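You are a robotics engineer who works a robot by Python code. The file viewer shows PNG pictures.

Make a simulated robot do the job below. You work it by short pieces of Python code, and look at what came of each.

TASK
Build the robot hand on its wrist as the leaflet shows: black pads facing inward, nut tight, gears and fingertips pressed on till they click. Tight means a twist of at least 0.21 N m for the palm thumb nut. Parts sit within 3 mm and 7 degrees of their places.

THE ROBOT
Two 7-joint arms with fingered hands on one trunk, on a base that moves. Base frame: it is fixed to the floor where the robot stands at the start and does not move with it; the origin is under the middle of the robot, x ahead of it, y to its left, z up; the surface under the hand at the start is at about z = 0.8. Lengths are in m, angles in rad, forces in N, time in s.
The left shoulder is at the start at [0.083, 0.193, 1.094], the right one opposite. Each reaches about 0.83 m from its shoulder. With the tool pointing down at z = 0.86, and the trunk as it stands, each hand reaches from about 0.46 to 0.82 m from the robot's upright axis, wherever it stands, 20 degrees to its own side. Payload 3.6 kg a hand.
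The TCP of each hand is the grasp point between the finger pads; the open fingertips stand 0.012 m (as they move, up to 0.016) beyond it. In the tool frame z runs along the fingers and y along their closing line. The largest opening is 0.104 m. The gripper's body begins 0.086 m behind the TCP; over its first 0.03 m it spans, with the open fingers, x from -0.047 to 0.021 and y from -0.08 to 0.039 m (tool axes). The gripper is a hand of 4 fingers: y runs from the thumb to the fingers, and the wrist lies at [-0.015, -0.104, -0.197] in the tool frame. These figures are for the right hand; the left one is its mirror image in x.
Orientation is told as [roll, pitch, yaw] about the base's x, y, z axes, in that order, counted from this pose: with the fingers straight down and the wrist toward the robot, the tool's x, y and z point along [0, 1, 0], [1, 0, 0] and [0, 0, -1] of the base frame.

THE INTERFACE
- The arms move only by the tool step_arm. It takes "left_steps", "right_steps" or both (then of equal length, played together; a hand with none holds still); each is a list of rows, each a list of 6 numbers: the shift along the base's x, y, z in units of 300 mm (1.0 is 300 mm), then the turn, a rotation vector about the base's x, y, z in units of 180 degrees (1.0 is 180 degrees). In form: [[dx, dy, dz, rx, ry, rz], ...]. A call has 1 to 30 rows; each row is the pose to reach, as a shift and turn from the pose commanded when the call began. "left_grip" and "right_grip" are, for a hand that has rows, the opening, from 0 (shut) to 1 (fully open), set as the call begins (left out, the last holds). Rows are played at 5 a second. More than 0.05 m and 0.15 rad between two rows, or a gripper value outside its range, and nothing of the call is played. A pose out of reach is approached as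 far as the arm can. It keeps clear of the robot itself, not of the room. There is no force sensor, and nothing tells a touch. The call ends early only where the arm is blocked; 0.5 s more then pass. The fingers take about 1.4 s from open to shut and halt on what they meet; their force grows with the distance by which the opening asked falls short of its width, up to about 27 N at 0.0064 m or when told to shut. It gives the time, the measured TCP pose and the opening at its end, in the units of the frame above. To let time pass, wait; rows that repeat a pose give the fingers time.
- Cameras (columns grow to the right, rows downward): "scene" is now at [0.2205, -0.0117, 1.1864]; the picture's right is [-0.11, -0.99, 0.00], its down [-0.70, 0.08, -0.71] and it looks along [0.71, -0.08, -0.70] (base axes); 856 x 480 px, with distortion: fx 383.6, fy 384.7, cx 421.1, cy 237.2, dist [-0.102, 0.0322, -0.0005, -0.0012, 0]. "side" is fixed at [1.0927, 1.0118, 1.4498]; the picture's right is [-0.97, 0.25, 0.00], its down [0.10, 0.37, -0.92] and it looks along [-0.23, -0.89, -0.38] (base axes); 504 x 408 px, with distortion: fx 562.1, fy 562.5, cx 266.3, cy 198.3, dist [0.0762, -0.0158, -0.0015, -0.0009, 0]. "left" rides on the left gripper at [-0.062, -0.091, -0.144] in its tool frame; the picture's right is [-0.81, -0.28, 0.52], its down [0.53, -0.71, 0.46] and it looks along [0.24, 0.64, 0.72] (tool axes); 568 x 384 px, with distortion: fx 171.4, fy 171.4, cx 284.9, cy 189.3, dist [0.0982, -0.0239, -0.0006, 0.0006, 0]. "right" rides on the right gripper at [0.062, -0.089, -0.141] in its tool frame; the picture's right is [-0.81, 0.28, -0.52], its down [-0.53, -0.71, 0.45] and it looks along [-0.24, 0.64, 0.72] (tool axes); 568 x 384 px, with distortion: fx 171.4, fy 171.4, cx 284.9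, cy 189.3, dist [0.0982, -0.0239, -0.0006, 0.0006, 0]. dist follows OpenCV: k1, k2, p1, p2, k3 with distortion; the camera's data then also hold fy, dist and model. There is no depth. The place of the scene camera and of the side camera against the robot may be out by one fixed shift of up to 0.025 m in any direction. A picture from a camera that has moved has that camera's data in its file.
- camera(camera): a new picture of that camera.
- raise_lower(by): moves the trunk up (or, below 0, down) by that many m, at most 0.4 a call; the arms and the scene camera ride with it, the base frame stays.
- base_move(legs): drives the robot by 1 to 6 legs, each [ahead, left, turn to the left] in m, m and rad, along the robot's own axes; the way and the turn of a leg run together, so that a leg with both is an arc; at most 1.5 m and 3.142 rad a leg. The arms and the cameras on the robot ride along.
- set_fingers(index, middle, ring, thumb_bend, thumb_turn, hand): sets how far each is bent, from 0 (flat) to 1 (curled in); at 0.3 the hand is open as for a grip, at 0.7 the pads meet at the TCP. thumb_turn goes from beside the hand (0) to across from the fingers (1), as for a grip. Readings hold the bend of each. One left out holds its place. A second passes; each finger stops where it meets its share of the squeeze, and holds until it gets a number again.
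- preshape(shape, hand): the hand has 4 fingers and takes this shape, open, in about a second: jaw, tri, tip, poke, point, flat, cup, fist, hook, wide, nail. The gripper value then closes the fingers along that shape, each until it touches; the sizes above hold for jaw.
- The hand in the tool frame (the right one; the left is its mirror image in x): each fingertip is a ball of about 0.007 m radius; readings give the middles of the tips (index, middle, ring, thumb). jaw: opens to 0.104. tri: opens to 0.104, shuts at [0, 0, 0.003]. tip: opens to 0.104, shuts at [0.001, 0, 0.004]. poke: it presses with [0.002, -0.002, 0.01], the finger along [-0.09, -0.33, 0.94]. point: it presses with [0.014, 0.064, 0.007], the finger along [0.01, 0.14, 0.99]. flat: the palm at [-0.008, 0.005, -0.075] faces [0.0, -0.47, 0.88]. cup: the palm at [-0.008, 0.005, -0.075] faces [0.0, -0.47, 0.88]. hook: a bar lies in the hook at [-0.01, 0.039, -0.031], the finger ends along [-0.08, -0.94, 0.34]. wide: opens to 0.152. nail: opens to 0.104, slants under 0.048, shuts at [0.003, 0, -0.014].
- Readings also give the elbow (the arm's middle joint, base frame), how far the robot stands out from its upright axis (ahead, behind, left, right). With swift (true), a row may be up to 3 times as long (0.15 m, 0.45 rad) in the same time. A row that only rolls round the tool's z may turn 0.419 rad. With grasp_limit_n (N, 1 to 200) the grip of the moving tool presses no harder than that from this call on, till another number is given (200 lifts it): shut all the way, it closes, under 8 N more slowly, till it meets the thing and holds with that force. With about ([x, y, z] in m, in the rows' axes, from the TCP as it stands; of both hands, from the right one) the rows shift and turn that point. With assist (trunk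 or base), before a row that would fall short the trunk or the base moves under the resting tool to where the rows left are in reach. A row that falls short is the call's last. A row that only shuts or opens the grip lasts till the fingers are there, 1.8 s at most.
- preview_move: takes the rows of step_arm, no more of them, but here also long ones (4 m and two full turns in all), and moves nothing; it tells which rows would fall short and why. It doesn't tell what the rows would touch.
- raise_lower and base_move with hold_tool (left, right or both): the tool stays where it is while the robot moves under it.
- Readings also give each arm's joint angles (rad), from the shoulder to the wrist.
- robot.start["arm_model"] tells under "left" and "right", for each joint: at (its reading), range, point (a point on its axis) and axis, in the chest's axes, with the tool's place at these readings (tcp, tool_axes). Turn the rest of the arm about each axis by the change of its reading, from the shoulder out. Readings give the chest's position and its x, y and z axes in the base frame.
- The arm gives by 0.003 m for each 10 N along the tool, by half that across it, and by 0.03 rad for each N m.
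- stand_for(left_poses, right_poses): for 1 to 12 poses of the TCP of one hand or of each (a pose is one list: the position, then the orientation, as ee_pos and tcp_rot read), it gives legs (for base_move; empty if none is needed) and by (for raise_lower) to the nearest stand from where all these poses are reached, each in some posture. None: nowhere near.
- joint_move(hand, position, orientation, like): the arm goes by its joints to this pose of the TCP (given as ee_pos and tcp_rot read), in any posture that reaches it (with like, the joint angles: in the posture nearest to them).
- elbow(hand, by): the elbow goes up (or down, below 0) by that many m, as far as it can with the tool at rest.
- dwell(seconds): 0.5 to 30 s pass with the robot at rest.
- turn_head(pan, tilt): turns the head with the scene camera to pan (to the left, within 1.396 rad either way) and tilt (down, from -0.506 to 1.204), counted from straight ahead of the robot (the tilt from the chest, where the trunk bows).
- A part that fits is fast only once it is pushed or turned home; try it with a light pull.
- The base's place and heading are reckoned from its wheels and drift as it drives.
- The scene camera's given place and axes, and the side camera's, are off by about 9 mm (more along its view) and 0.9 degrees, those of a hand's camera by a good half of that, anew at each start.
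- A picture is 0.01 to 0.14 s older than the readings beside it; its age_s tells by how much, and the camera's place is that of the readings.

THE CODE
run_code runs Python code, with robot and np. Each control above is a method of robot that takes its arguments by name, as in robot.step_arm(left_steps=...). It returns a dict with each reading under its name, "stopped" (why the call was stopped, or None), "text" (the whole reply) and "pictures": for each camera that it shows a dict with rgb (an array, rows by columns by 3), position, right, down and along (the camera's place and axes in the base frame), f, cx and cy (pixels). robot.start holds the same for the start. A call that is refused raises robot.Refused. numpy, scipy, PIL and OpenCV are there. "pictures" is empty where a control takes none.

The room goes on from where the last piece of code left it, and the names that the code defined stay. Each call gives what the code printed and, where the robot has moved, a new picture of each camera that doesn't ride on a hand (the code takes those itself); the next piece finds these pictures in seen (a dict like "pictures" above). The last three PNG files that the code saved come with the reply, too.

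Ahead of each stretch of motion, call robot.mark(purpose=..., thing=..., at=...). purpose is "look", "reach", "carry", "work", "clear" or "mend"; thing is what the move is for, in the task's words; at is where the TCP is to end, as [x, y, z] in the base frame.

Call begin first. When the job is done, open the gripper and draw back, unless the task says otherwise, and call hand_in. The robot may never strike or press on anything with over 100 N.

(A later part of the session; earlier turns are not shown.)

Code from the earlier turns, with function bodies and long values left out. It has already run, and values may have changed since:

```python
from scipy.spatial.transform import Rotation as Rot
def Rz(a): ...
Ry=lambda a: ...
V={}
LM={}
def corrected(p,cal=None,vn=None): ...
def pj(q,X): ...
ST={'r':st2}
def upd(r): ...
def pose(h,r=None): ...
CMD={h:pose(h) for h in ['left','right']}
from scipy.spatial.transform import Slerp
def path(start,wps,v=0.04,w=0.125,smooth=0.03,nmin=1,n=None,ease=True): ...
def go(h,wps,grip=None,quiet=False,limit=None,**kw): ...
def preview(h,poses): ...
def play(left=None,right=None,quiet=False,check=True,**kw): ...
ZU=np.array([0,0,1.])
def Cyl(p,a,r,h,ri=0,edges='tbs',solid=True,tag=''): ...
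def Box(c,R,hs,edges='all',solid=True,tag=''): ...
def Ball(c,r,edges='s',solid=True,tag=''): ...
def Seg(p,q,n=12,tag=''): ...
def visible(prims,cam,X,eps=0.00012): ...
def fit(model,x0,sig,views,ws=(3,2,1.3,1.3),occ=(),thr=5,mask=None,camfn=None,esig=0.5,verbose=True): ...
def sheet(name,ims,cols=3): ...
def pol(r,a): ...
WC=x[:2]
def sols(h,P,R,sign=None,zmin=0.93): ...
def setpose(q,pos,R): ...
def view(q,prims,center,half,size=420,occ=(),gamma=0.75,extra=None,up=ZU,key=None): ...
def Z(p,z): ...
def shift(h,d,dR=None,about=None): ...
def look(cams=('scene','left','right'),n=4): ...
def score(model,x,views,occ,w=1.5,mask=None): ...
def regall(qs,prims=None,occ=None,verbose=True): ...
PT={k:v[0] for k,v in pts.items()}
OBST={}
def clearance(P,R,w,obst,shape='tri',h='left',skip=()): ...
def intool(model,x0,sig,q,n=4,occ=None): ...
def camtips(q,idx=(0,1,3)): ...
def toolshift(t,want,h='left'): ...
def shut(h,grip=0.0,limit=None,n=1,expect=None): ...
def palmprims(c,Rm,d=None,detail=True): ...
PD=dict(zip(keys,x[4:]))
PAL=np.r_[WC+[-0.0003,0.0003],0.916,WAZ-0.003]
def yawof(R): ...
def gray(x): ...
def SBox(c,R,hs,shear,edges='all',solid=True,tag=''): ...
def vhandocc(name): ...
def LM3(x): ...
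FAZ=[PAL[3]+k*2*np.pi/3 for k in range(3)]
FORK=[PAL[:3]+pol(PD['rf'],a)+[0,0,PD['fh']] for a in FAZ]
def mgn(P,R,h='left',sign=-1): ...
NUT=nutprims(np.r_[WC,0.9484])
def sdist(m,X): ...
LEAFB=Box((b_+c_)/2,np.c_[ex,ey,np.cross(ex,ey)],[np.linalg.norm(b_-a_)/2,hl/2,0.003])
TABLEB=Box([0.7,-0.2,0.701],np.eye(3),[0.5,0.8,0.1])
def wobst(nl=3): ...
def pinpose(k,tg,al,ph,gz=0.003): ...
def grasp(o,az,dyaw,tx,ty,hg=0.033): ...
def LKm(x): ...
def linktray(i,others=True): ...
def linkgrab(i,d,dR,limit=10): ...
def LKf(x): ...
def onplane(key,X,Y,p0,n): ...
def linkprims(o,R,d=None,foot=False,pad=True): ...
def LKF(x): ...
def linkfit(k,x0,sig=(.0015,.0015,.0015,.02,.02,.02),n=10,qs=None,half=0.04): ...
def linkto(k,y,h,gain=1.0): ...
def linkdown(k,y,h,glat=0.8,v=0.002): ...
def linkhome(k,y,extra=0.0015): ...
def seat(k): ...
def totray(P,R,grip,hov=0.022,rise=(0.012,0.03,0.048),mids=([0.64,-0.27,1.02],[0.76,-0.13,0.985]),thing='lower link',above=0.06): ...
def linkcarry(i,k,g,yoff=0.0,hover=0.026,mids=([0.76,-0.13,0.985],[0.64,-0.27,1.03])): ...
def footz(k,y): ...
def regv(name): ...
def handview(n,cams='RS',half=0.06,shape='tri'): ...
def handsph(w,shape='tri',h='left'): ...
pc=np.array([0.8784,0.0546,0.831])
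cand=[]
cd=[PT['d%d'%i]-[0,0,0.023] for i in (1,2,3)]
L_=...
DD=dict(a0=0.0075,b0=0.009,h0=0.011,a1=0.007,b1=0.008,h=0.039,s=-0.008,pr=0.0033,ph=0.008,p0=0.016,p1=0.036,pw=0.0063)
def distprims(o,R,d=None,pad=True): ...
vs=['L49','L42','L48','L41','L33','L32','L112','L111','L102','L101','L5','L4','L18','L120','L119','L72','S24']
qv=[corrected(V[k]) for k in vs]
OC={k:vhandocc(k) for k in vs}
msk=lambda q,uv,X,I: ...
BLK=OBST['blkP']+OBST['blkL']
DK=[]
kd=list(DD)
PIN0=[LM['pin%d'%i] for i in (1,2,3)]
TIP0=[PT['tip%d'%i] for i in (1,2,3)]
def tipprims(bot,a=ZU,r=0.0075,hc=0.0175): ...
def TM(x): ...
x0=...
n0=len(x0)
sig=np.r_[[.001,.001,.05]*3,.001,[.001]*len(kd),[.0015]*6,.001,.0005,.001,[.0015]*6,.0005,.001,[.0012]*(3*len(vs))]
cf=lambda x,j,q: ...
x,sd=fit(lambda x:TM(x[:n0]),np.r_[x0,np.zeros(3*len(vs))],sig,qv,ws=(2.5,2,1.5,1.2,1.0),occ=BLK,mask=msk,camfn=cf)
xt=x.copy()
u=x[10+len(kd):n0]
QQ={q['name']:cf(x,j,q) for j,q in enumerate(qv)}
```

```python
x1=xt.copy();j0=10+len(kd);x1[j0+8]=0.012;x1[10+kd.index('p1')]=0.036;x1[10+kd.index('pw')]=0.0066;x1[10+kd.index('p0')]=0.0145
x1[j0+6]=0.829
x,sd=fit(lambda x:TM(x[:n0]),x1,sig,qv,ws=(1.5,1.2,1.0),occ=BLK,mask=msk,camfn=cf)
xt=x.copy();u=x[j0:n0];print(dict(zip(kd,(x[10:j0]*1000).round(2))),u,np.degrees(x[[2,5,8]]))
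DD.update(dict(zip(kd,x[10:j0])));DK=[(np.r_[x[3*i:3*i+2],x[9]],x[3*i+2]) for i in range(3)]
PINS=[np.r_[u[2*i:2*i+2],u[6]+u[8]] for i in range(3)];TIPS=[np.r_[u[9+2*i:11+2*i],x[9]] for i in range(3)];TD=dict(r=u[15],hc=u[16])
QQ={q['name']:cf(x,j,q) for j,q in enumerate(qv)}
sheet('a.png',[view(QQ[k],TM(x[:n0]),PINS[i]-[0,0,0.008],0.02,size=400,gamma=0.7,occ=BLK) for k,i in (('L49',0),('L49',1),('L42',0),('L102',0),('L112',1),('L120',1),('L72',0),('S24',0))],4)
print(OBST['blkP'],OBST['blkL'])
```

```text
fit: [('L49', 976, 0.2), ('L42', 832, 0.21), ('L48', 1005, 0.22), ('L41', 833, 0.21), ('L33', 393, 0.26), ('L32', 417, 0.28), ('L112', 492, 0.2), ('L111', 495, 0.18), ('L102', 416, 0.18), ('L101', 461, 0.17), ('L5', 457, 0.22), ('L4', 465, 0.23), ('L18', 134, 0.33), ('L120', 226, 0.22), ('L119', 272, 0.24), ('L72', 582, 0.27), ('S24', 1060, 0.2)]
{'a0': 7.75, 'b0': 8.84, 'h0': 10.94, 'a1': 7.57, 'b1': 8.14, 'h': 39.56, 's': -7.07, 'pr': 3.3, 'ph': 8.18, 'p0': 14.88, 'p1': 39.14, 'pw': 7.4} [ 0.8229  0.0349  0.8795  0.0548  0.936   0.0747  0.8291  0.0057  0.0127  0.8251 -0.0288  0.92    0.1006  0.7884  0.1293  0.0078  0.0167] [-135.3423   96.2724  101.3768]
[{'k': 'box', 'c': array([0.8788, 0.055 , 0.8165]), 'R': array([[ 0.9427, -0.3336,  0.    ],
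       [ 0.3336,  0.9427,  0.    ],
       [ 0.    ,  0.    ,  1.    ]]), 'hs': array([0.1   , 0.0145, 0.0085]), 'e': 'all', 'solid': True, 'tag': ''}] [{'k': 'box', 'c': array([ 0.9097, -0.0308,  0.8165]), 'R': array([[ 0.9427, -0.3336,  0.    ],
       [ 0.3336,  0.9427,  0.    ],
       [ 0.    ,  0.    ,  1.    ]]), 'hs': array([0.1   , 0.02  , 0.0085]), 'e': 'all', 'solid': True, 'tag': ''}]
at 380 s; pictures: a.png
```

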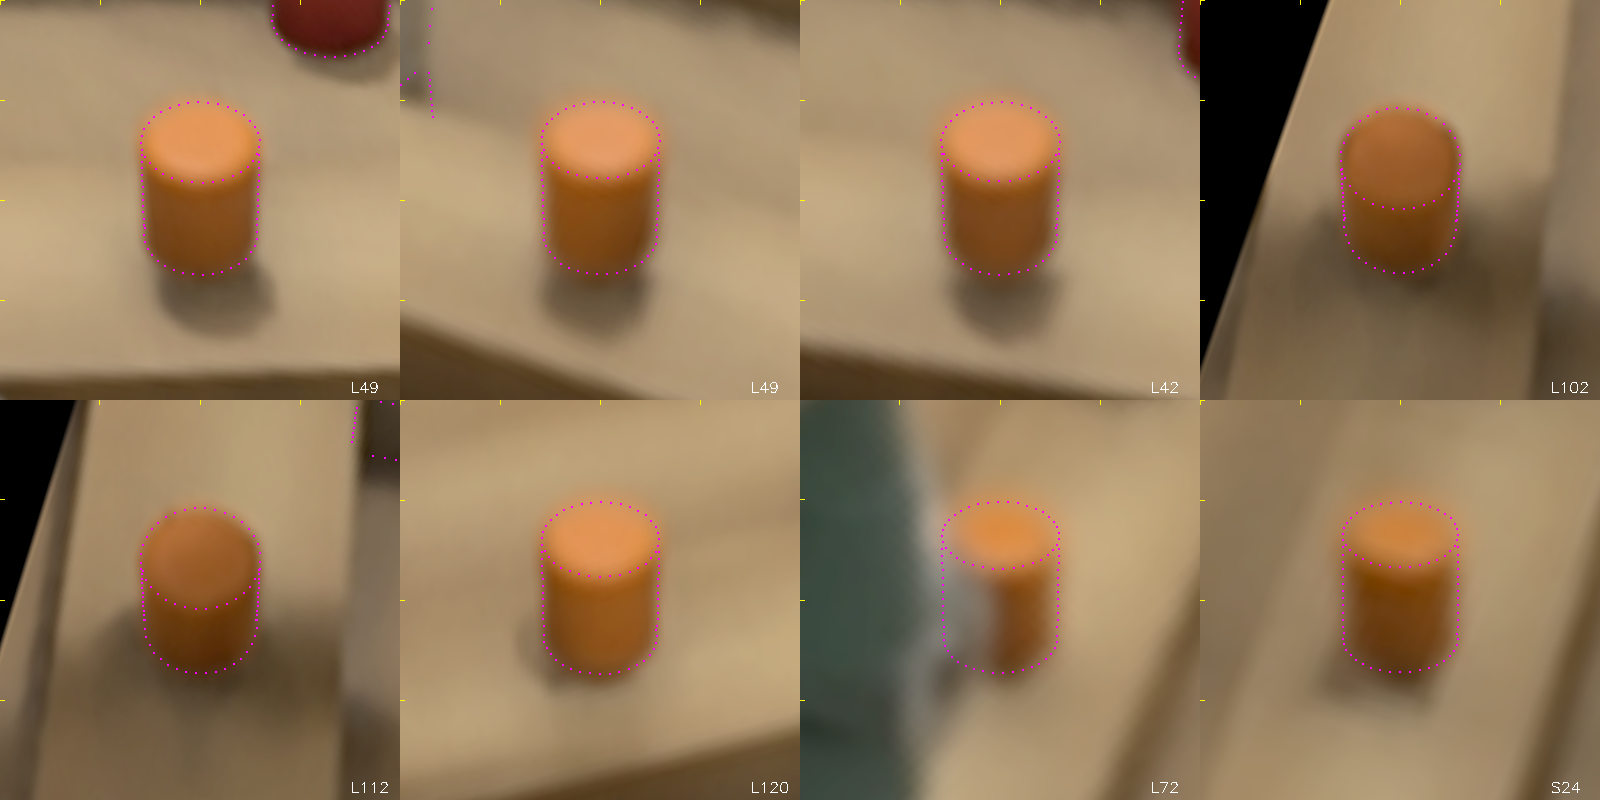

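```python
PH=dict(r=0.0058,h=0.0127,rs=0.0023,ls=0.022);HZ=FORK[0][2]-0.0074
for k in ['l1','l2','l3']: OBST.pop(k,None)
for i in range(3):
    OBST['d%d'%(i+1)]=[m for m in distprims(DK[i][0],Rz(DK[i][1])) if m['k']!='seg']
    OBST['pin%d'%(i+1)]=[Cyl(PINS[i]-[0,0,0.017],ZU,PH['r'],0.017)];OBST['tip%d'%(i+1)]=tipprims(TIPS[i],ZU,TD['r'],TD['hc'])
OBST['table']=[Box([0.85,0,0.708],np.eye(3),[0.5,0.5,0.1])];OBST['leaf']=[LEAFB]
def wobst():
    o={'palm':palmprims(PAL[:3],Rz(PAL[3]))[:1],'forks':[m for m in palmprims(PAL[:3],Rz(PAL[3])) if m['k']=='box'],'nut':NUT,'shell':[Cyl(np.r_[WC,0.8],ZU,0.047,0.112)],'leaf':[LEAFB],'table':[TABLEB]}
    o['rods']=[Ball(PAL[:3]+pol(0.0339,a+np.pi/3)+[0,0,-0.0002],0.0034) for a in FAZ]
    for k in range(3): o['link%d'%k]=linkprims(seat(k),Rz(FAZ[k]))
    return o
WO=wobst()
def pinpose(k,tg,al,ph,gz=0.0035):
    A=FAZ[k];d=pol(1,A+np.pi/2);rad=pol(1,A);c=Z(FORK[k],HZ)+d*tg
    y=-rad*np.cos(np.radians(ph))+ZU*np.sin(np.radians(ph))
    R0=np.c_[np.cross(y,d),y,d];R=R0@Ry(np.radians(al))
    return c-R[:,2]*gz,R
def fm(c): return '%4.1f%-3s%d'%(c[0]*1000,c[1][:2]+c[1][-1],c[2])
for ph in (-185,-180,-175,-170,-165,-160,-150):
    for al in (-45,-55,-65,-75):
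        print(ph,al,[fm(clearance(*pinpose(1,tg,al,ph),w,WO,'tip')) for tg,w in ((-0.044,.0085),(-0.032,.0085),(-0.026,.0085),(-0.026,.018),(-0.019,.0085),(-0.019,.018))],[(mgn(*pinpose(k,-0.045,al,ph)),mgn(*pinpose(k,-0.019,al,ph))) for k in range(3)])
```

```text
-185 -45 [' 0.3pam3', '-2.1ros3', '-0.1ros3', '-0.7ros3', ' 0.2pam3', '-1.2fos3'] [(-1, -1), (0.09, 0.16), (-1, -1)]
-185 -55 [' 0.5pam3', '-1.8ros3', '-0.9ros3', '-1.1ros3', '-2.9li03', '-4.1li03'] [(-1, 0.01), (0.15, 0.2), (-1, 0.03)]
-185 -65 [' 1.1pam3', '-1.2ros3', '-3.4li03', '-4.6li03', '-6.9li03', '-8.1li03'] [(0.04, 0.25), (0.19, 0.21), (0.05, 0.13)]
-185 -75 [' 1.8pam3', '-5.0li03', '-7.9li03', '-8.9li03', '-11.4li03', '-12.4li03'] [(0.28, 0.26), (0.23, 0.22), (0.16, 0.25)]
-180 -45 [' 1.4pam3', '-1.4ros3', ' 0.4ros3', ' 0.6ros3', ' 1.2pam0', ' 0.5fos3'] [(0.02, -1), (0.11, 0.18), (-1, -1)]
-180 -55 [' 1.5pam3', '-1.2ros3', '-0.3ros3', ' 0.1ros3', ' 0.0li03', '-1.2li03'] [(0.02, 0.05), (0.17, 0.23), (-1, 0.06)]
-180 -65 [' 1.9pam3', '-0.6ros3', '-0.9ros3', '-1.4li03', '-3.7li03', '-4.9li03'] [(0.17, 0.25), (0.23, 0.28), (0.08, 0.17)]
-180 -75 [' 2.5pam3', '-1.1li03', '-4.5li12', '-5.4li03', '-7.5li03', '-8.8li03'] [(0.3, 0.26), (0.28, 0.3), (0.19, 0.28)]
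-175 -45 [' 2.6pam3', '-0.4ros3', ' 1.2ros3', ' 2.0ros3', '-0.0pam0', ' 2.3fos3'] [(0.04, 0.01), (0.13, 0.18), (-1, 0.01)]
-175 -55 [' 2.5pam3', '-0.3ros3', ' 0.5ros3', ' 1.5ros3', ' 0.3pam0', ' 1.9li03'] [(0.05, 0.08), (0.19, 0.25), (0.02, 0.1)]
-175 -65 [' 2.8pam3', ' 0.2ros3', '-0.0ros3', ' 1.1ros3', '-1.0li12', '-1.5li03'] [(0.3, 0.25), (0.26, 0.3), (0.12, 0.2)]
-175 -75 [' 3.4pam3', ' 0.9ros3', '-3.8li12', '-3.8li12', '-5.8li12', '-5.8li12'] [(0.3, 0.28), (0.32, 0.35), (0.24, 0.32)]
-170 -45 [' 3.8pam3', ' 0.7ros3', ' 1.3pam0', ' 3.3ros3', '-1.2pam0', ' 1.2pam0'] [(0.06, 0.04), (0.17, 0.21), (-1, 0.05)]
-170 -55 [' 3.7pam3', ' 0.8ros3', ' 1.4pam0', ' 2.9ros3', '-0.8pam0', ' 1.3pam0'] [(0.08, 0.2), (0.25, 0.29), (0.07, 0.14)]
-170 -65 [' 3.9pam3', ' 1.2ros3', ' 1.0ros3', ' 2.5ros3', '-0.3pam0', ' 0.2li12'] [(0.3, 0.27), (0.32, 0.37), (0.17, 0.25)]
-170 -75 [' 4.4pam3', ' 1.8ros3', '-2.7li12', '-2.7li12', '-5.0li12', '-5.0li12'] [(0.3, 0.32), (0.39, 0.39), (0.28, 0.36)]
-165 -45 [' 5.0pam3', ' 1.9ros3', ' 0.3pam0', ' 2.4pam0', '-2.1pam0', '-0.0pam0'] [(0.08, 0.06), (0.16, 0.23), (0.02, 0.09)]
-165 -55 [' 4.9pam3', ' 2.0ros3', ' 0.5pam0', ' 2.5pam0', '-1.7pam0', ' 0.1pam0'] [(0.1, 0.22), (0.25, 0.32), (0.11, 0.18)]
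-165 -65 [' 5.1pam3', ' 2.3ros3', ' 0.6pam0', ' 2.7pam0', '-1.1pam0', ' 0.2pam0'] [(0.31, 0.29), (0.33, 0.39), (0.22, 0.29)]
-165 -75 [' 5.6pam3', ' 2.9ros3', '-1.3li12', '-1.3li12', '-4.0li12', '-4.0li12'] [(0.33, 0.35), (0.4, 0.45), (0.33, 0.41)]
-160 -45 [' 6.2pam3', ' 1.9pam0', '-0.6pam0', ' 1.4pam0', '-3.0pam0', '-1.3pam0'] [(0.09, 0.07), (0.17, 0.22), (0.07, 0.13)]
-160 -55 [' 6.1pam3', ' 2.0pam0', '-0.5pam0', ' 1.5pam0', '-2.6pam0', '-1.1pam0'] [(0.19, 0.23), (0.27, 0.32), (0.16, 0.23)]
-160 -65 [' 6.3pam3', ' 2.2pam0', '-0.4pam0', ' 1.7pam0', '-2.0pam0', '-1.0pam0'] [(0.32, 0.31), (0.38, 0.43), (0.27, 0.34)]
-160 -75 [' 6.7pam3', ' 2.3pam0', '-0.3pam0', ' 0.4li12', '-2.6pam0', '-1.3li12'] [(0.35, 0.37), (0.43, 0.44), (0.38, 0.46)]
-150 -45 [' 8.0pam0', ' 0.3pam0', '-2.5pam0', '-0.5pam0', '-5.0pam0', '-3.5pam0'] [(0.08, 0.08), (0.16, 0.22), (0.17, 0.22)]
-150 -55 [' 8.1pam0', ' 0.4pam0', '-2.3pam0', '-0.3pam0', '-4.5pam0', '-3.4pam0'] [(0.19, 0.24), (0.29, 0.35), (0.27, 0.33)]
-150 -65 [' 8.2shl0', ' 0.6pam0', '-2.2pam0', '-0.2pam0', '-3.9pam0', '-3.3pam0'] [(0.36, 0.32), (0.44, 0.5), (0.38, 0.45)]
-150 -75 [' 8.4shl0', ' 0.8pam0', '-2.0pam0', '-0.1pam0', '-4.4pam0', '-3.1pam0'] [(0.37, 0.4), (0.5, 0.48), (0.49, 0.57)]
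at 380 s; pictures: none, as the robot has not moved
```

```python
def pinpick(i,psi,al,gz=0.0035,dz=0.005):
    # psi: heading of the tool's z seen from above
    d=-ZU;hx=pol(1,np.radians(psi));x=-hx;y=np.cross(d,x);R=np.c_[x,y,d]@Ry(np.radians(al))
    return PINS[i]-[0,0,dz]-R[:,2]*gz,R
P,R=pinpick(0,0,-65);print(R.round(2))
for al in (-55,-65):
  for i in range(3):
    print('pin',i+1,'al',al)
    for psi in range(-180,180,15):
        P,R=pinpick(i,psi,al);m=mgn(P,R);m2=mgn(P,R,sign=1)
        if max(m,m2)>0: print('   ',psi,m,m2,fm(clearance(P,R,0.022,OBST,'tip',skip=['pin%d'%(j+1) for j in range(i+1)])),fm(clearance(P,R,0.022,OBST,'tip',skip=['pin%d'%(i+1)])),fm(clearance(P,R,0.022,OBST,'tip',skip=['pin1','pin2','pin3','blkP'])))
```

```text
[[-0.42  0.    0.91]
 [ 0.    1.    0.  ]
 [-0.91  0.   -0.42]]
pin 1 al -55
    -120 0.52 0.59  0.4d222  0.4d222  0.4d222
    -105 0.8 0.44 -9.5d222 -9.5d222 -9.5d222
    -90 0.98 0.57 -10.7d222 -10.7d222 -10.7d222
    -75 0.79 0.81 -9.3d222 -9.3d222 -9.3d222
    -60 0.41 0.43 -6.2d112 -6.2d112 -6.2d112
    -45 0.05 -1 -7.1d112 -7.1d112 -7.1d112
    -15 0.32 -1  3.7blP0  3.7blP0  5.9d220
    0 0.13 0.11  4.5blP0  4.5blP0 11.2d220
    15 0.08 0.08  5.6blP0  5.6blP0 17.1d220
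    30 0.04 0.04  5.2blP3  5.2blP3 19.6d220
    45 0.02 0.02  4.1blP3  4.1blP3 20.5tae3
pin 2 al -55
    -105 0.45 0.45  1.6ti22  1.6ti22  1.6ti22
    -90 0.97 0.46 -1.2d223 -1.2d223 -1.2d223
    -75 1.11 0.31 -4.2d223 -4.2d223 -4.2d223
    -30 0.6 -1 -10.8d222 -10.8d222 -10.8d222
    -15 0.43 -1 -13.4d222 -13.4d222 -13.4d222
    0 0.25 0.16 -7.7d222 -7.7d222 -7.7d222
    15 0.13 0.27  3.9d220 -4.3pi12  3.9d220
    30 0.2 0.2  2.9d220 -7.0pi12  2.9d220
    45 0.09 0.09  4.1blP3 -9.2pi12  6.1d220
    60 0.15 0.18  3.5blP3  3.5blP3 11.8d220
pin 3 al -55
    -90 0.19 0.19  3.5blP3  3.5blP3 11.3ti23
    -75 0.98 0.37  3.5blP3  3.5blP3 12.7d333
    -60 1.18 0.93  3.5blP3  3.5blP3  7.8d333
    -45 0.97 0.29  3.5blP3  3.5blP3  3.8d333
    -30 0.8 -1  0.8d333  0.8d333  0.8d333
    -15 0.52 0.0 -0.8d333 -0.8d333 -0.8d333
    0 0.34 0.15 -6.5d333 -6.5d333 -6.5d333
    15 0.2 0.4 -9.4d333 -9.4d333 -9.4d333
    30 0.14 0.32 -9.5d333 -9.5d333 -9.5d333
    45 0.3 0.45 -4.2d333 -9.3pi22 -4.2d333
pin 1 al -65
    -105 0.7 0.55 -9.3d222 -9.3d222 -9.3d222
    -90 0.59 0.53 -12.3d222 -12.3d222 -12.3d222
    -75 0.86 0.89 -11.7d222 -11.7d222 -11.7d222
    -60 0.66 0.66 -11.5d112 -11.5d112 -11.5d112
    -45 0.36 0.24 -9.7d112 -9.7d112 -9.7d112
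    -15 0.13 -1  4.5blP0  4.5blP0  6.7d112
    0 0.21 -1  5.1blP0  5.1blP0 12.2d220
    15 0.02 0.02  5.6blP3  5.6blP3 15.1tae2
pin 2 al -65
    -90 0.79 0.52 -3.2d223 -3.2d223 -3.2d223
    -75 0.72 0.63 -10.8d223 -10.8d223 -10.8d223
    -30 0.29 -1 -13.2d222 -13.2d222 -13.2d222
    -15 0.1 -1 -15.7d114 -15.7d114 -15.7d114
    0 0.2 -1 -8.9d114 -8.9d114 -8.9d114
    15 0.21 0.19 -0.8d220 -11.7pi12 -0.8d220
    30 0.14 0.14 -1.9blP2 -10.3pi12  0.6d220
    45 0.1 0.1 -1.9blP2 -9.2pi12  6.8d220
    60 0.07 0.21 -0.7blP2 -0.7blP2  4.0ti14
pin 3 al -65
    -75 0.87 0.52  4.0blP3  4.0blP3 12.9d333
    -60 1.12 1.05  4.0blP3  4.0blP3  8.0d333
    -45 0.89 0.18  4.0blP3  4.0blP3  4.0d333
    -30 0.39 -1 -5.5d116 -5.5d116 -5.5d116
    -15 0.19 -1 -4.4d224 -4.4d224 -4.4d224
    0 0.08 -1 -11.9d224 -11.9d224 -11.9d224
    15 0.21 0.23 -12.4d224 -12.4d224 -12.4d224
    30 0.26 0.33 -10.3d333 -10.4pi22 -10.3d333
    45 0.15 0.48 -8.3d333 -9.3pi22 -8.3d333
at 380 s; pictures: none, as the robot has not moved
```

```python
for ph in (0,8,15,22,30):
    for al in (0,15,30,45):
        print(ph,al,[fm(clearance(*pinpose(1,tg,al,ph),w,WO,'tip')) for tg,w in ((-0.044,.0085),(-0.032,.0085),(-0.026,.0085),(-0.026,.018),(-0.031,0.0),(-0.019,.0085))],[(mgn(*pinpose(1,tg,al,ph)),mgn(*pinpose(1,tg,al,ph),sign=1)) for tg in (-0.06,-0.019)])
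for al in (15,30):
    i=1;print('pin',i+1,'al',al)
    for psi in range(-180,180,20):
        P,R=pinpick(i,psi,al);m=mgn(P,R)
        if m>0: print('   ',psi,round(yawof(R)),m,fm(clearance(P,R,0.022,OBST,'tip',skip=['pin%d'%(i+1)])),fm(clearance(P,R,0.022,OBST,'tip',skip=['pin2','blkP'])))
P,R=pinpose(1,-0.044,20,15);print(P,R.round(2));Q,mg,E=sols('left',P,R,-1);print(np.c_[Q,mg,E].round(2))
```

```text
0 0 [' 4.2pam0', ' 1.6ros0', ' 1.3ros0', ' 1.4ros0', ' 3.0ros0', ' 0.6fos0'] [(0.22, 0.6), (0.32, 0.5)]
0 15 [' 3.5pam0', ' 0.9ros0', ' 1.8ros0', ' 1.4ros0', ' 3.0ros0', ' 0.4fos0'] [(0.51, 0.44), (0.4, 0.4)]
0 30 [' 2.3pam0', '-0.6ros0', ' 1.8ros0', ' 1.3ros0', ' 1.8ros0', ' 0.2fos0'] [(0.41, 0.4), (0.31, 0.31)]
0 45 [' 1.4pam0', '-1.7ros0', ' 1.4pam0', ' 1.1ros0', ' 0.8ros0', ' 0.1fos0'] [(0.31, 0.31), (0.23, 0.23)]
8 0 [' 5.8pam0', ' 3.2ros0', ' 2.6pam3', ' 3.6ros0', ' 2.9pam3', ' 0.6fos0'] [(0.36, 0.64), (0.38, 0.54)]
8 15 [' 5.5pam0', ' 2.7ros0', ' 2.4pam3', ' 3.5ros0', ' 2.3pam3', ' 0.3fos0'] [(0.45, 0.51), (0.41, 0.41)]
8 30 [' 4.2pam0', ' 1.2ros0', ' 2.1pam3', ' 3.4ros0', ' 1.8pam3', ' 0.2fos0'] [(0.39, 0.23), (0.29, 0.29)]
8 45 [' 3.3pam0', ' 0.2ros0', ' 2.4pam3', ' 3.2ros0', ' 1.3ros0', ' 0.0fos0'] [(0.26, 0.26), (0.18, 0.18)]
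15 0 [' 7.1pam0', ' 3.5pam3', ' 1.4pam3', ' 3.2pam3', ' 2.1pam3', ' 0.2pam3'] [(0.38, 0.68), (0.4, 0.58)]
15 15 [' 6.9pam0', ' 3.4pam3', ' 0.9pam3', ' 3.3pam3', ' 1.1pam3', '-0.5pam3'] [(0.31, 0.53), (0.38, 0.43)]
15 30 [' 6.0pam0', ' 3.0ros0', ' 0.7pam3', ' 3.4pam3', ' 0.7pam3', '-1.3pam3'] [(0.38, 0.38), (0.28, 0.28)]
15 45 [' 5.1pam0', ' 1.9ros0', ' 1.0pam3', ' 3.4pam3', ' 0.8pam3', '-1.6pam3'] [(0.24, 0.24), (0.15, 0.15)]
22 0 [' 8.4pam0', ' 2.4pam3', ' 0.0pam3', ' 1.8pam3', ' 1.0pam3', '-1.2pam3'] [(0.4, 0.72), (0.4, 0.62)]
22 15 [' 8.2pam0', ' 2.2pam3', '-0.7pam3', ' 1.9pam3', ' 0.0pam3', '-1.8pam3'] [(0.21, 0.55), (0.45, 0.45)]
22 30 [' 7.8pam0', ' 2.5pam3', '-0.7pam3', ' 1.9pam3', '-0.5pam3', '-2.7pam3'] [(0.38, 0.38), (0.29, 0.29)]
22 45 [' 6.9pam0', ' 2.7pam3', '-0.2pam3', ' 2.0pam3', '-0.3pam3', '-3.2pam3'] [(0.22, 0.22), (0.13, 0.13)]
30 0 [' 8.3pam3', ' 1.0pam3', '-1.8pam3', ' 0.2pam3', '-0.1pam3', '-2.6pam3'] [(0.4, 0.77), (0.42, 0.68)]
30 15 [' 8.4shl3', ' 0.9pam3', '-2.2pam3', ' 0.3pam3', '-1.1pam3', '-3.2pam3'] [(0.27, 0.59), (0.48, 0.49)]
30 30 [' 8.7shl3', ' 1.3pam3', '-2.0pam3', ' 0.4pam3', '-1.7pam3', '-4.0pam3'] [(0.38, 0.4), (0.3, 0.3)]
30 45 [' 8.6pam3', ' 1.4pam3', '-1.5pam3', ' 0.4pam3', '-1.5pam3', '-4.5pam3'] [(0.21, 0.21), (0.12, 0.12)]
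pin 2 al 15
    -180 -90 0.75  3.7blP0 19.0tae0
    -160 -70 0.98  4.7blP0 15.9d223
    -140 -50 1.07  4.0blP3  8.4d223
    -120 -30 0.94  2.8blP0  7.7d223
    -100 -10 0.9  2.0blP0 11.7d330
    -80 10 0.76  2.0blP0 10.5d330
    -60 30 0.55  2.0blP0 16.2d330
    -40 50 0.44  2.0blP0 19.0tae0
    -20 70 0.35  2.0blP0 19.0tae0
    0 90 0.25  3.2blP0 19.0tae0
    160 -110 0.43  2.0blP0 19.0tae0
pin 2 al 30
    -180 -90 0.95  3.9blP0 18.0d223
    -160 -70 0.99  4.6blP0  9.5d223
    -140 -50 0.84  4.0blP0  5.3d223
    -120 -30 0.79  2.0blP0  9.0d223
    -100 -10 0.75  1.6blP0 12.6d330
    -80 10 0.57  1.6blP0  7.3d330
    -60 30 0.44  1.6blP0  8.6d330
    -40 50 0.37  1.6blP0 16.7d330
    160 -110 0.65  1.8blP0 18.6tae0
[ 0.6034 -0.2731  0.9272] [[ 0.41  0.7  -0.58]
 [ 0.08 -0.66 -0.74]
 [-0.91  0.26 -0.33]]
[[ 0.9   1.13 -0.53  2.07  2.4  -0.55 -0.15  0.44  0.49  0.19  0.95]
 [ 1.08  1.22 -0.78  2.07  2.64 -0.47 -0.36  0.22  0.51  0.19  0.98]
 [ 2.21  1.27 -2.1   2.07 -2.69 -0.46 -1.2   0.18  0.54  0.18  1.08]]
at 380 s; pictures: none, as the robot has not moved
```

```python
p0,R0=CMD['left']
robot.mark(purpose='clear',thing='lower link',at=list(map(float,p0-R0[:,2]*0.06)))
play(left=[(p0-R0[:,2]*z,R0) for z in (0.012,0.032,0.06)])
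ALB,PHB=15,10
P,R=pinpick(1,-160,ALB)
robot.mark(purpose='reach',thing='pin',at=list(map(float,P)))
r=upd(robot.preshape(shape='tip',hand='left'));print(r['left_fingertips'],r['left_bend'],r['left_grip_width'])
def between(R0,R1,f):
    return Slerp([0,1],Rot.from_matrix([R0,R1]))(f).as_matrix()
p0,R0=CMD['left']
ps=path(CMD['left'],[(np.array([0.70,-0.22,1.02]),between(R0,R,0.3)),(np.array([0.80,-0.07,0.97]),between(R0,R,0.75)),(P+[0,0,0.06],R),(P+[0,0,0.02],R)],smooth=0.035,w=0.135)
r=play(left=ps,left_grip=0.24);print(r['left_fingertips'],r['left_bend'],r['left_grip_width'])
def PINm(x): return [Cyl(x[:3]-[0,0,PH['h']],ZU,PH['r'],PH['h'],tag='head')]
qS,qL=look(('scene','left'))
y,t=intool(PINm,PINS[1],(.002,.002,.0003),qL)
sheet('a.png',[view(q,PINm(y)+(camtips(qL,(0,3)) if q is qL else []),y[:3]+[0,0,0.012],0.045,size=520,gamma=0.6) for q in (qS,qL)],2)
```

```text
left t 381.3 pos [ 0.6363 -0.3172  1.027 ] err mm [-2.1 -0.9  0.7] rot err deg [ 0.11 -0.    0.19] w 0.0276 chest [0.2288, -0.2078, 1.0947]
[[-0.0006, 0.0584, 0.0013], [0.0096, -0.0034, -0.045], [0.0249, -0.0069, -0.0557], [0.0001, -0.058, 0.0025]] [0.3, 0.91, 0.95, 0.33, 1.0] 0.0997
left t 385.8 pos [0.8778 0.0553 0.86  ] err mm [-0.8  0.8 -0.2] rot err deg [-0.2   0.04  0.1 ] w 0.0241 chest [0.2292, -0.2095, 1.0944]
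[[-0.0001, 0.0182, 0.0034], [0.0082, -0.0041, -0.047], [0.0249, -0.0069, -0.0557], [0.0002, -0.0192, 0.0031]] [0.6, 0.93, 0.95, 0.61, 1.0] 0.0241
snap 127
scores [37, 37, 37, 37]
world [0.8785 0.055  0.8416] in tool mm [-4.3  1.  16.1]
at 386 s; pictures: scene, side, a.png
```

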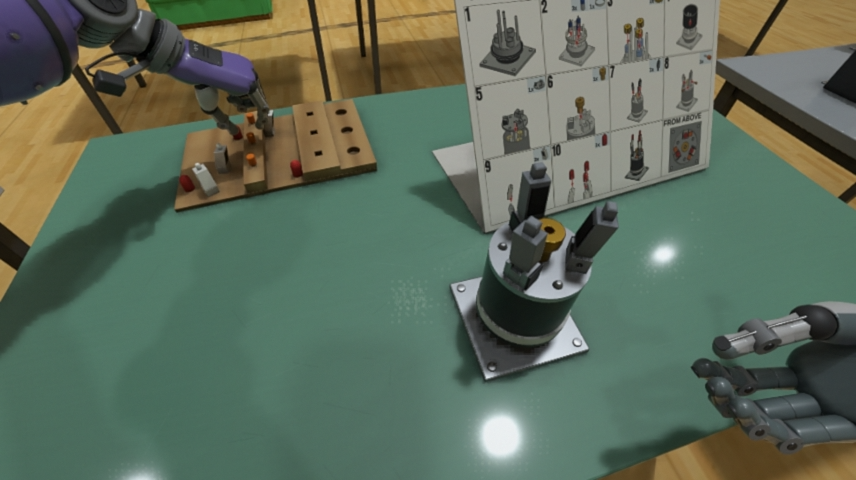

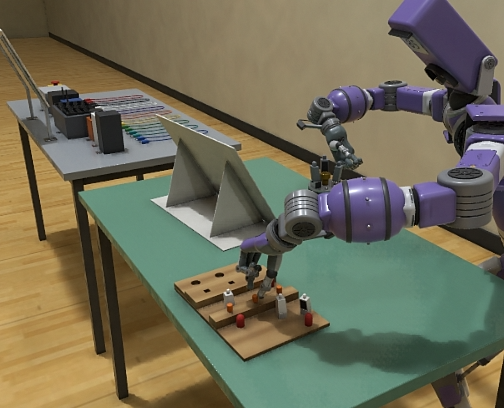

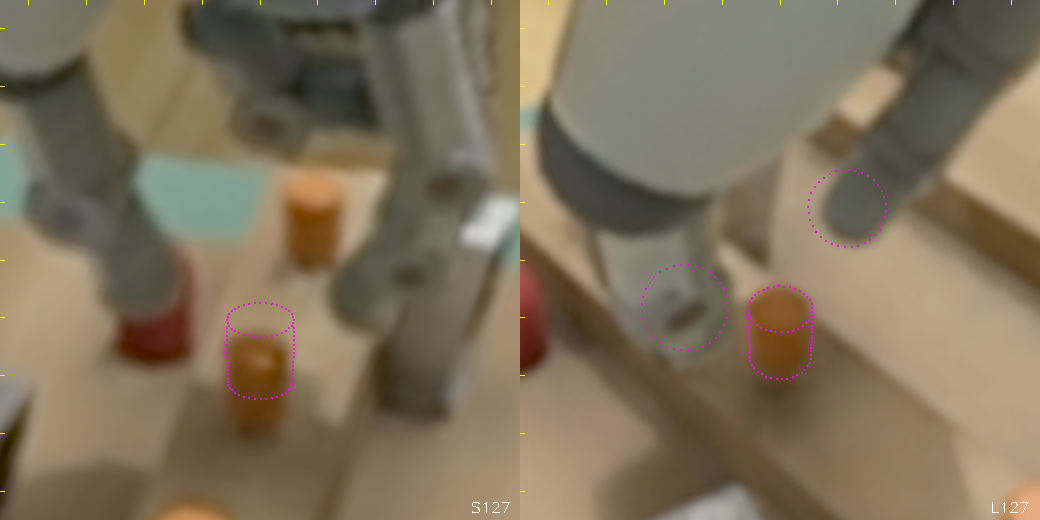

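```python
BIAS=np.array([0.0007,-0.0006,0])
def pinwant(al,dz=0.005): return np.array([0,-0.0003,0.0035])-dz*np.array([-np.sin(np.radians(al)),0,np.cos(np.radians(al))])
dd=toolshift(t+BIAS,pinwant(ALB));print(dd)
go('left',[shift('left',[dd[0],dd[1],dd[2]*0.35]),shift('left',dd)],v=0.008)
qS,qL=look(('scene','left'))
y,t=intool(PINm,y,(.002,.002,.0003),qL);print('left to go mm',((t+BIAS-pinwant(ALB))*1000).round(1))
sheet('a.png',[view(q,PINm(y)+(camtips(qL,(0,3)) if q is qL else []),y[:3],0.03,size=520,gamma=0.6) for q in (qS,qL)],2)
```

```text
[ 0.     -0.0008 -0.0181]
left t 386.9 pos [0.8769 0.0531 0.8412] err mm [-1.8 -0.7 -0.9] rot err deg [-0.14  0.06  0.1 ] w 0.0241 chest [0.2291, -0.2096, 1.0944]
snap 128
scores [31, 31, 30, 26]
world [0.8797 0.0537 0.8417] in tool mm [1.7 1.  1.2]
left to go mm [1.1 0.7 2.5]
at 387 s; pictures: scene, side, a.png
```

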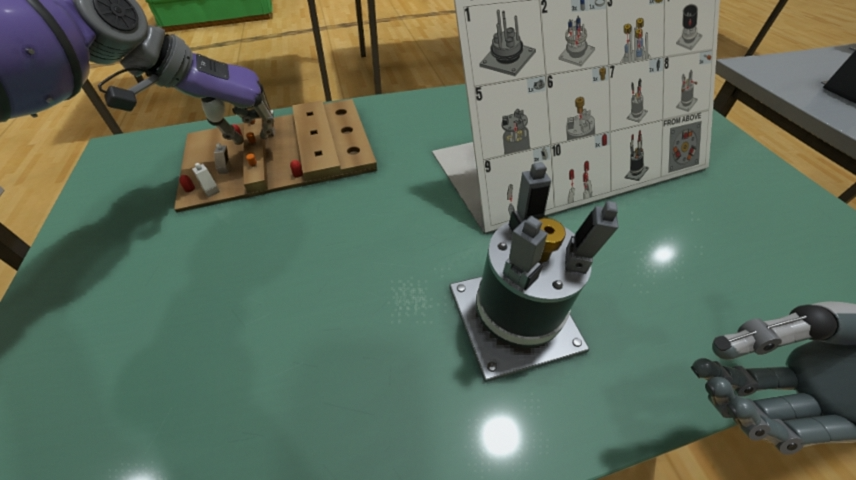

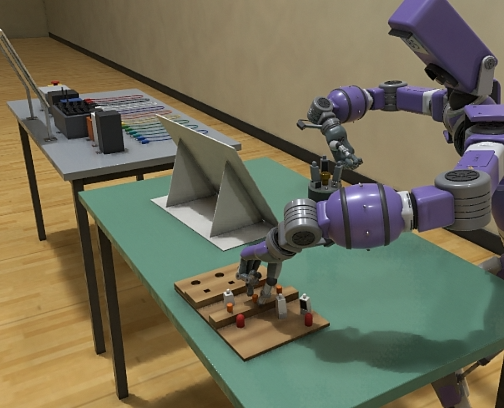

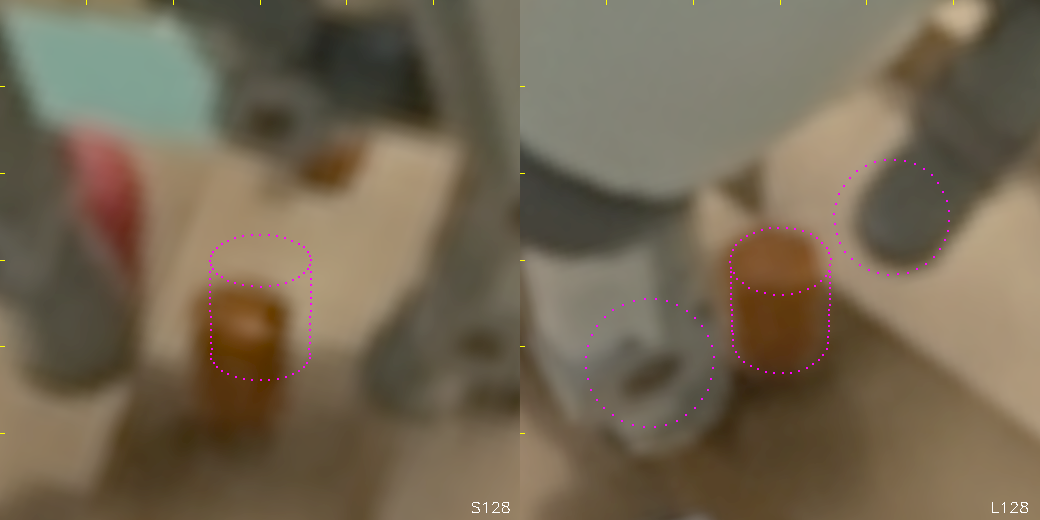

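```python
r=shut('left',0.0,8,expect=0.012)
qs0=look(('scene','left'))
robot.mark(purpose='carry',thing='pin',at=list(map(float,pinpose(1,-0.028,ALB,PHB)[0])))
assert 0.004<r['left_grip_width']<0.013
r=go('left',[shift('left',[0,0,0.032])],v=0.007,ease=False);print(r['left_fingertips'])
qs1=look(('scene','left'))
sheet('a.png',[view(q,None,y[:3]+[0,0,-0.01],0.03,size=420,gamma=0.6) for q in qs0]+[view(q,None,y[:3]+[0,0,0.018],0.03,size=420,gamma=0.6) for q in qs1],2)
```

```text
left t 388.4 pos [0.877  0.053  0.8416] err mm [-1.7 -0.8 -0.5] rot err deg [-0.14  0.06  0.1 ] w 0.0077 chest [0.2291, -0.2096, 1.0944]
[[-0.0004, 0.0105, 0.0036], [0.0096, -0.0034, -0.0518], [0.0246, -0.0073, -0.06], [-0.0002, -0.0111, 0.0034]]
snap 129
left t 389.8 pos [0.8776 0.0527 0.873 ] err mm [-1.1 -1.1 -1.1] rot err deg [-0.14  0.06  0.1 ] w 0.0076 chest [0.229, -0.2096, 1.0944]
[[-0.0004, 0.0105, 0.0036], [0.0082, -0.0022, -0.0585], [0.0248, -0.0042, -0.0658], [-0.0002, -0.0111, 0.0034]]
snap 130
at 390 s; pictures: scene, side, a.png
```

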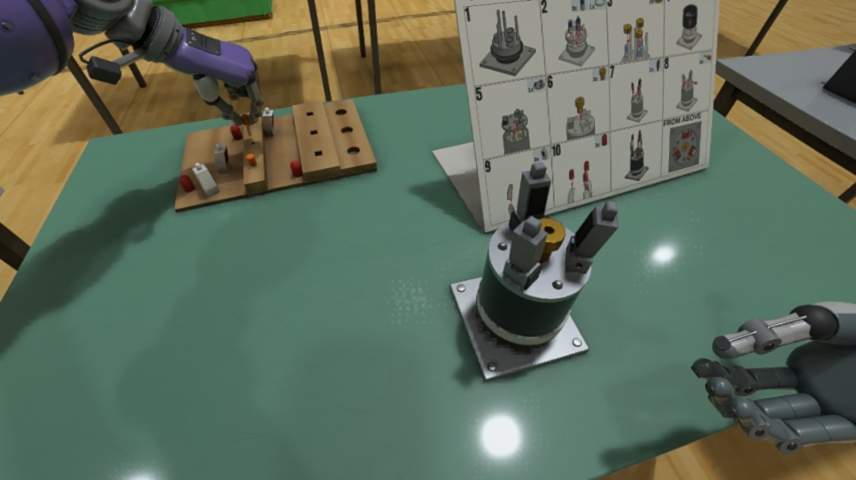

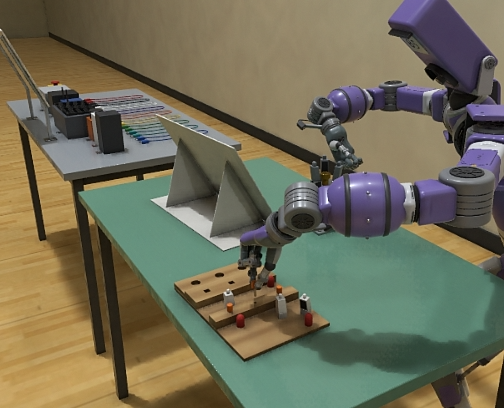

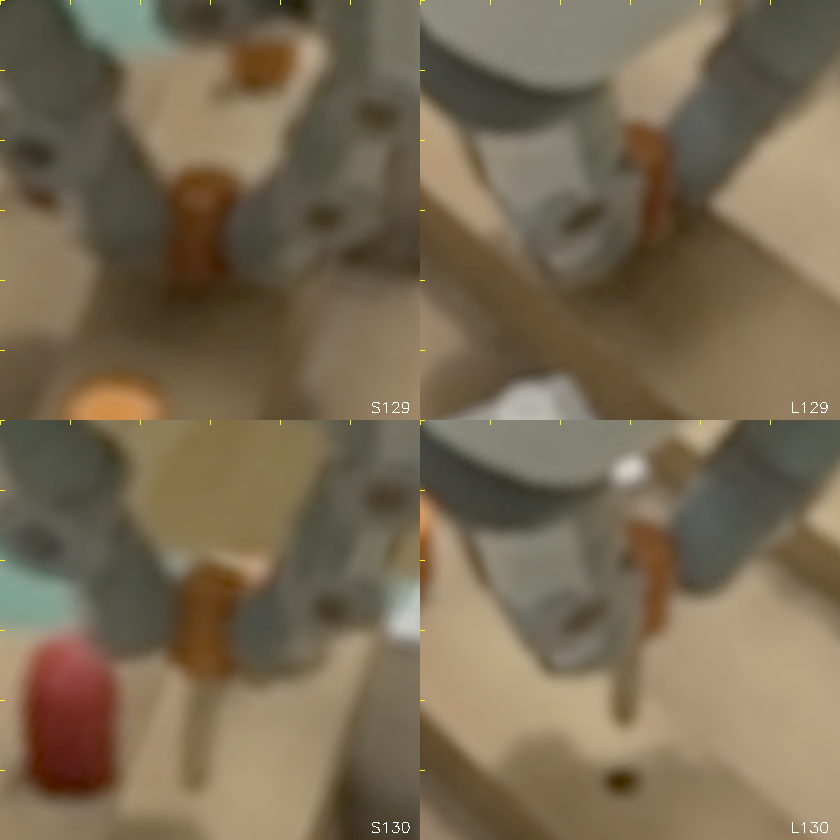

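```python
def pinprims(c,d,pd=None):
    """c: shoulder centre, d: toward the point"""
    pd=pd or PH
    return [Cyl(c-d*pd['h'],d,pd['r'],pd['h'],tag='head'),Cyl(c,d,pd['rs'],pd['ls'],edges='ts',tag='shank')]
P1,R1=pinpose(1,-0.052,ALB,PHB);dB=pol(1,FAZ[1]+np.pi/2)
p0,R0=CMD['left']
wps=[(p0+[-0.01,-0.005,0.05],R0),(np.array([0.76,-0.09,0.96]),between(R0,R1,0.55)),(P1-dB*0.06+[0,0,0.012],R1),(P1,R1)]
ps=path(CMD['left'],wps,smooth=0.035,w=0.12);print(len(ps),preview('left',ps)['text'])
ALLO={**WO,**{k:v for k,v in OBST.items() if k!='pin2'}}
print([fm(clearance(p,R_,0.008,ALLO,'tip')) for p,R_ in ps])
for p,R_ in ps[::2]:
    Q,mg,E=sols('left',p,R_,-1);print(p.round(2),(mg.max().round(2),Q[mg.argmax()].round(2),E[mg.argmax()].round(2)) if len(Q) else None)
print(ST['r']['left_joint angles'])
```

```text
18 every row is in reach
left fingertips at the last pose, as now bent (base frame): [[0.612, -0.277, 0.928], [0.645, -0.223, 0.933], [0.654, -0.215, 0.919], [0.598, -0.262, 0.924]]
['42.1d223', '59.2d223', '71.2d223', '80.5pi13', '87.5pi13', '99.2pi13', '107.3ti13', '118.4blL3', '129.5blL3', '135.3tae3', '133.5tae3', '127.5lef0', '118.2lef0', '111.3lef0', '83.7pam0', '52.9pam0', '22.2pam0', ' 6.8pam0']
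[0.87 0.05 0.89] (0.93, array([ 1.88,  1.37, -1.2 ,  1.29,  1.89, -1.07, -1.08]), array([0.52, 0.2 , 1.07]))
[0.85 0.03 0.93] (0.84, array([ 2.11,  1.37, -1.38,  1.31,  1.98, -1.17, -0.96]), array([0.52, 0.2 , 1.08]))
[ 0.82 -0.01  0.94] (0.75, array([ 2.13,  1.36, -1.41,  1.34,  2.12, -1.22, -0.81]), array([0.53, 0.2 , 1.09]))
[ 0.8  -0.04  0.95] (0.7, array([ 1.75,  1.32, -0.95,  1.37,  2.13, -1.31, -0.62]), array([0.53, 0.19, 1.06]))
[ 0.77 -0.08  0.96] (0.66, array([ 1.44,  1.25, -0.57,  1.44,  2.15, -1.34, -0.41]), array([0.53, 0.19, 1.03]))
[ 0.74 -0.12  0.96] (0.69, array([ 1.17,  1.16, -0.28,  1.55,  2.16, -1.32, -0.22]), array([0.52, 0.18, 0.99]))
[ 0.7  -0.16  0.95] (0.7, array([ 0.96,  1.03, -0.11,  1.68,  2.16, -1.23, -0.04]), array([0.51, 0.17, 0.94]))
[ 0.66 -0.21  0.94] (0.46, array([ 0.87,  1.1 , -0.28,  1.82,  2.4 , -0.93, -0.07]), array([0.49, 0.19, 0.95]))
[ 0.62 -0.25  0.93] (0.41, array([ 0.86,  1.11, -0.44,  1.97,  2.46, -0.69, -0.09]), array([0.49, 0.18, 0.95]))
[2.155, 1.363, -1.623, 1.264, 2.03, -0.965, -1.148]
at 390 s; pictures: scene, side
```

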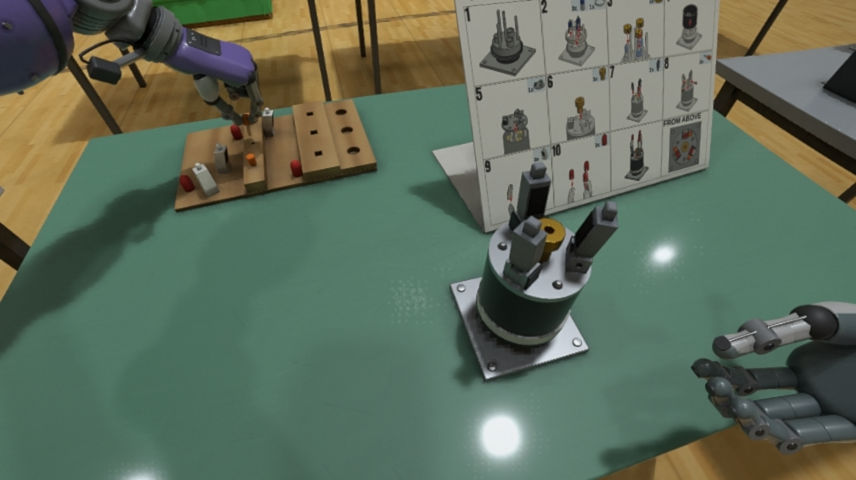

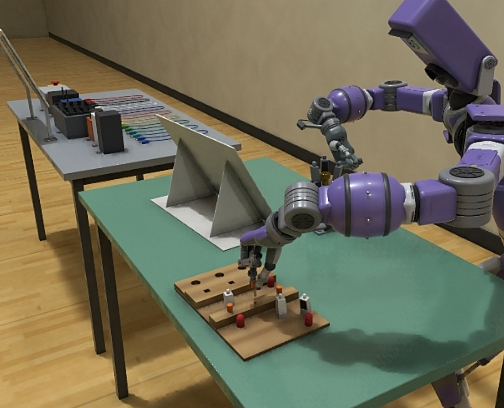

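```python
wps=[(p0+[-0.01,-0.005,0.05],R0),(np.array([0.76,-0.09,0.96]),between(R0,R1,0.55)),(P1-dB*0.06+[0,0,0.012],R1),(P1-dB*0.025+[0,0,0.004],R1)]
r=play(left=path(CMD['left'],wps,smooth=0.035,w=0.12));print(r['left_elbow'],r['left_joint angles'],r['left_fingertips'])
qs=regall(look(n=6))
c=pose('left')[0]+dB*0.02
sheet('a.png',[view(q,None,c,0.05,size=520,gamma=0.6) for q in qs])
```

```text
left t 393.9 pos [ 0.6244 -0.2496  0.9312] err mm [-1.9 -0.5  0.3] rot err deg [-0.1  -0.02  0.05] w 0.0083 chest [0.2284, -0.2076, 1.093]
[0.5076, 0.1954, 0.9924] [1.138, 1.255, -0.824, 1.963, 2.796, -0.613, -0.367] [[-0.0004, 0.0105, 0.0036], [0.0082, -0.0022, -0.0585], [0.0248, -0.0042, -0.0658], [-0.0019, -0.0113, 0.0034]]
snap 131
S131 reg shift [-0.21 -0.19] ; L131 reg shift [-0.18 -0.03] [0.2 1.3 0.6]; R131 reg shift [ 0.41 -0.41] ;
at 394 s; pictures: scene, side, a.png
```

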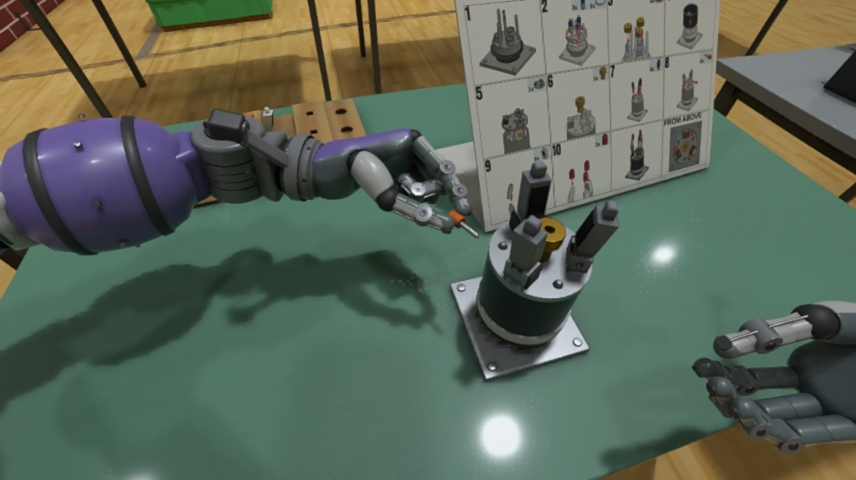

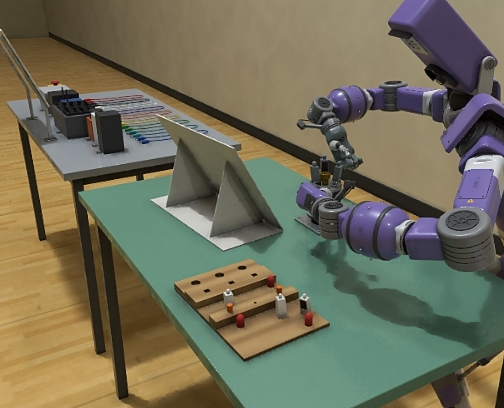

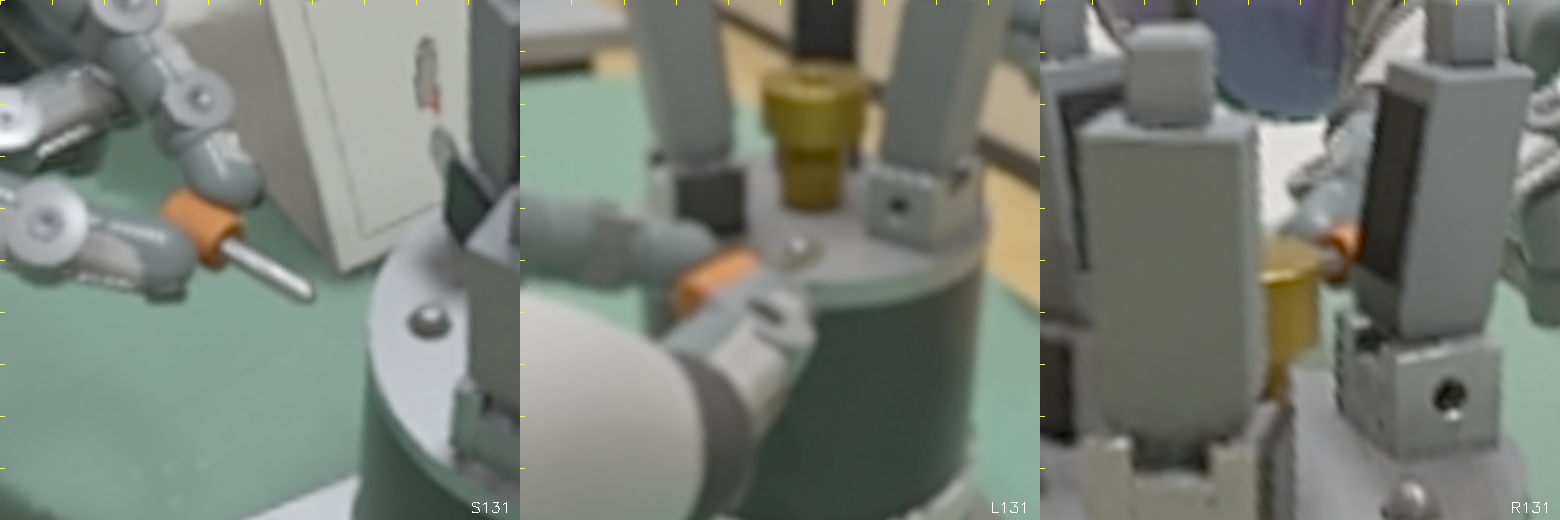

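```python
def pdir(k,a,b): return pol(np.cos(b),FAZ[k]+np.pi/2+a)+ZU*np.sin(b)
def HOLE(k): return Z(FORK[k],HZ)-pol(PD['ft'],FAZ[k]+np.pi/2)
sheet('b.png',[view(q,None,c,0.028,size=520,gamma=0.7) for q in qs])
```

```text
at 394 s; pictures: b.png
```

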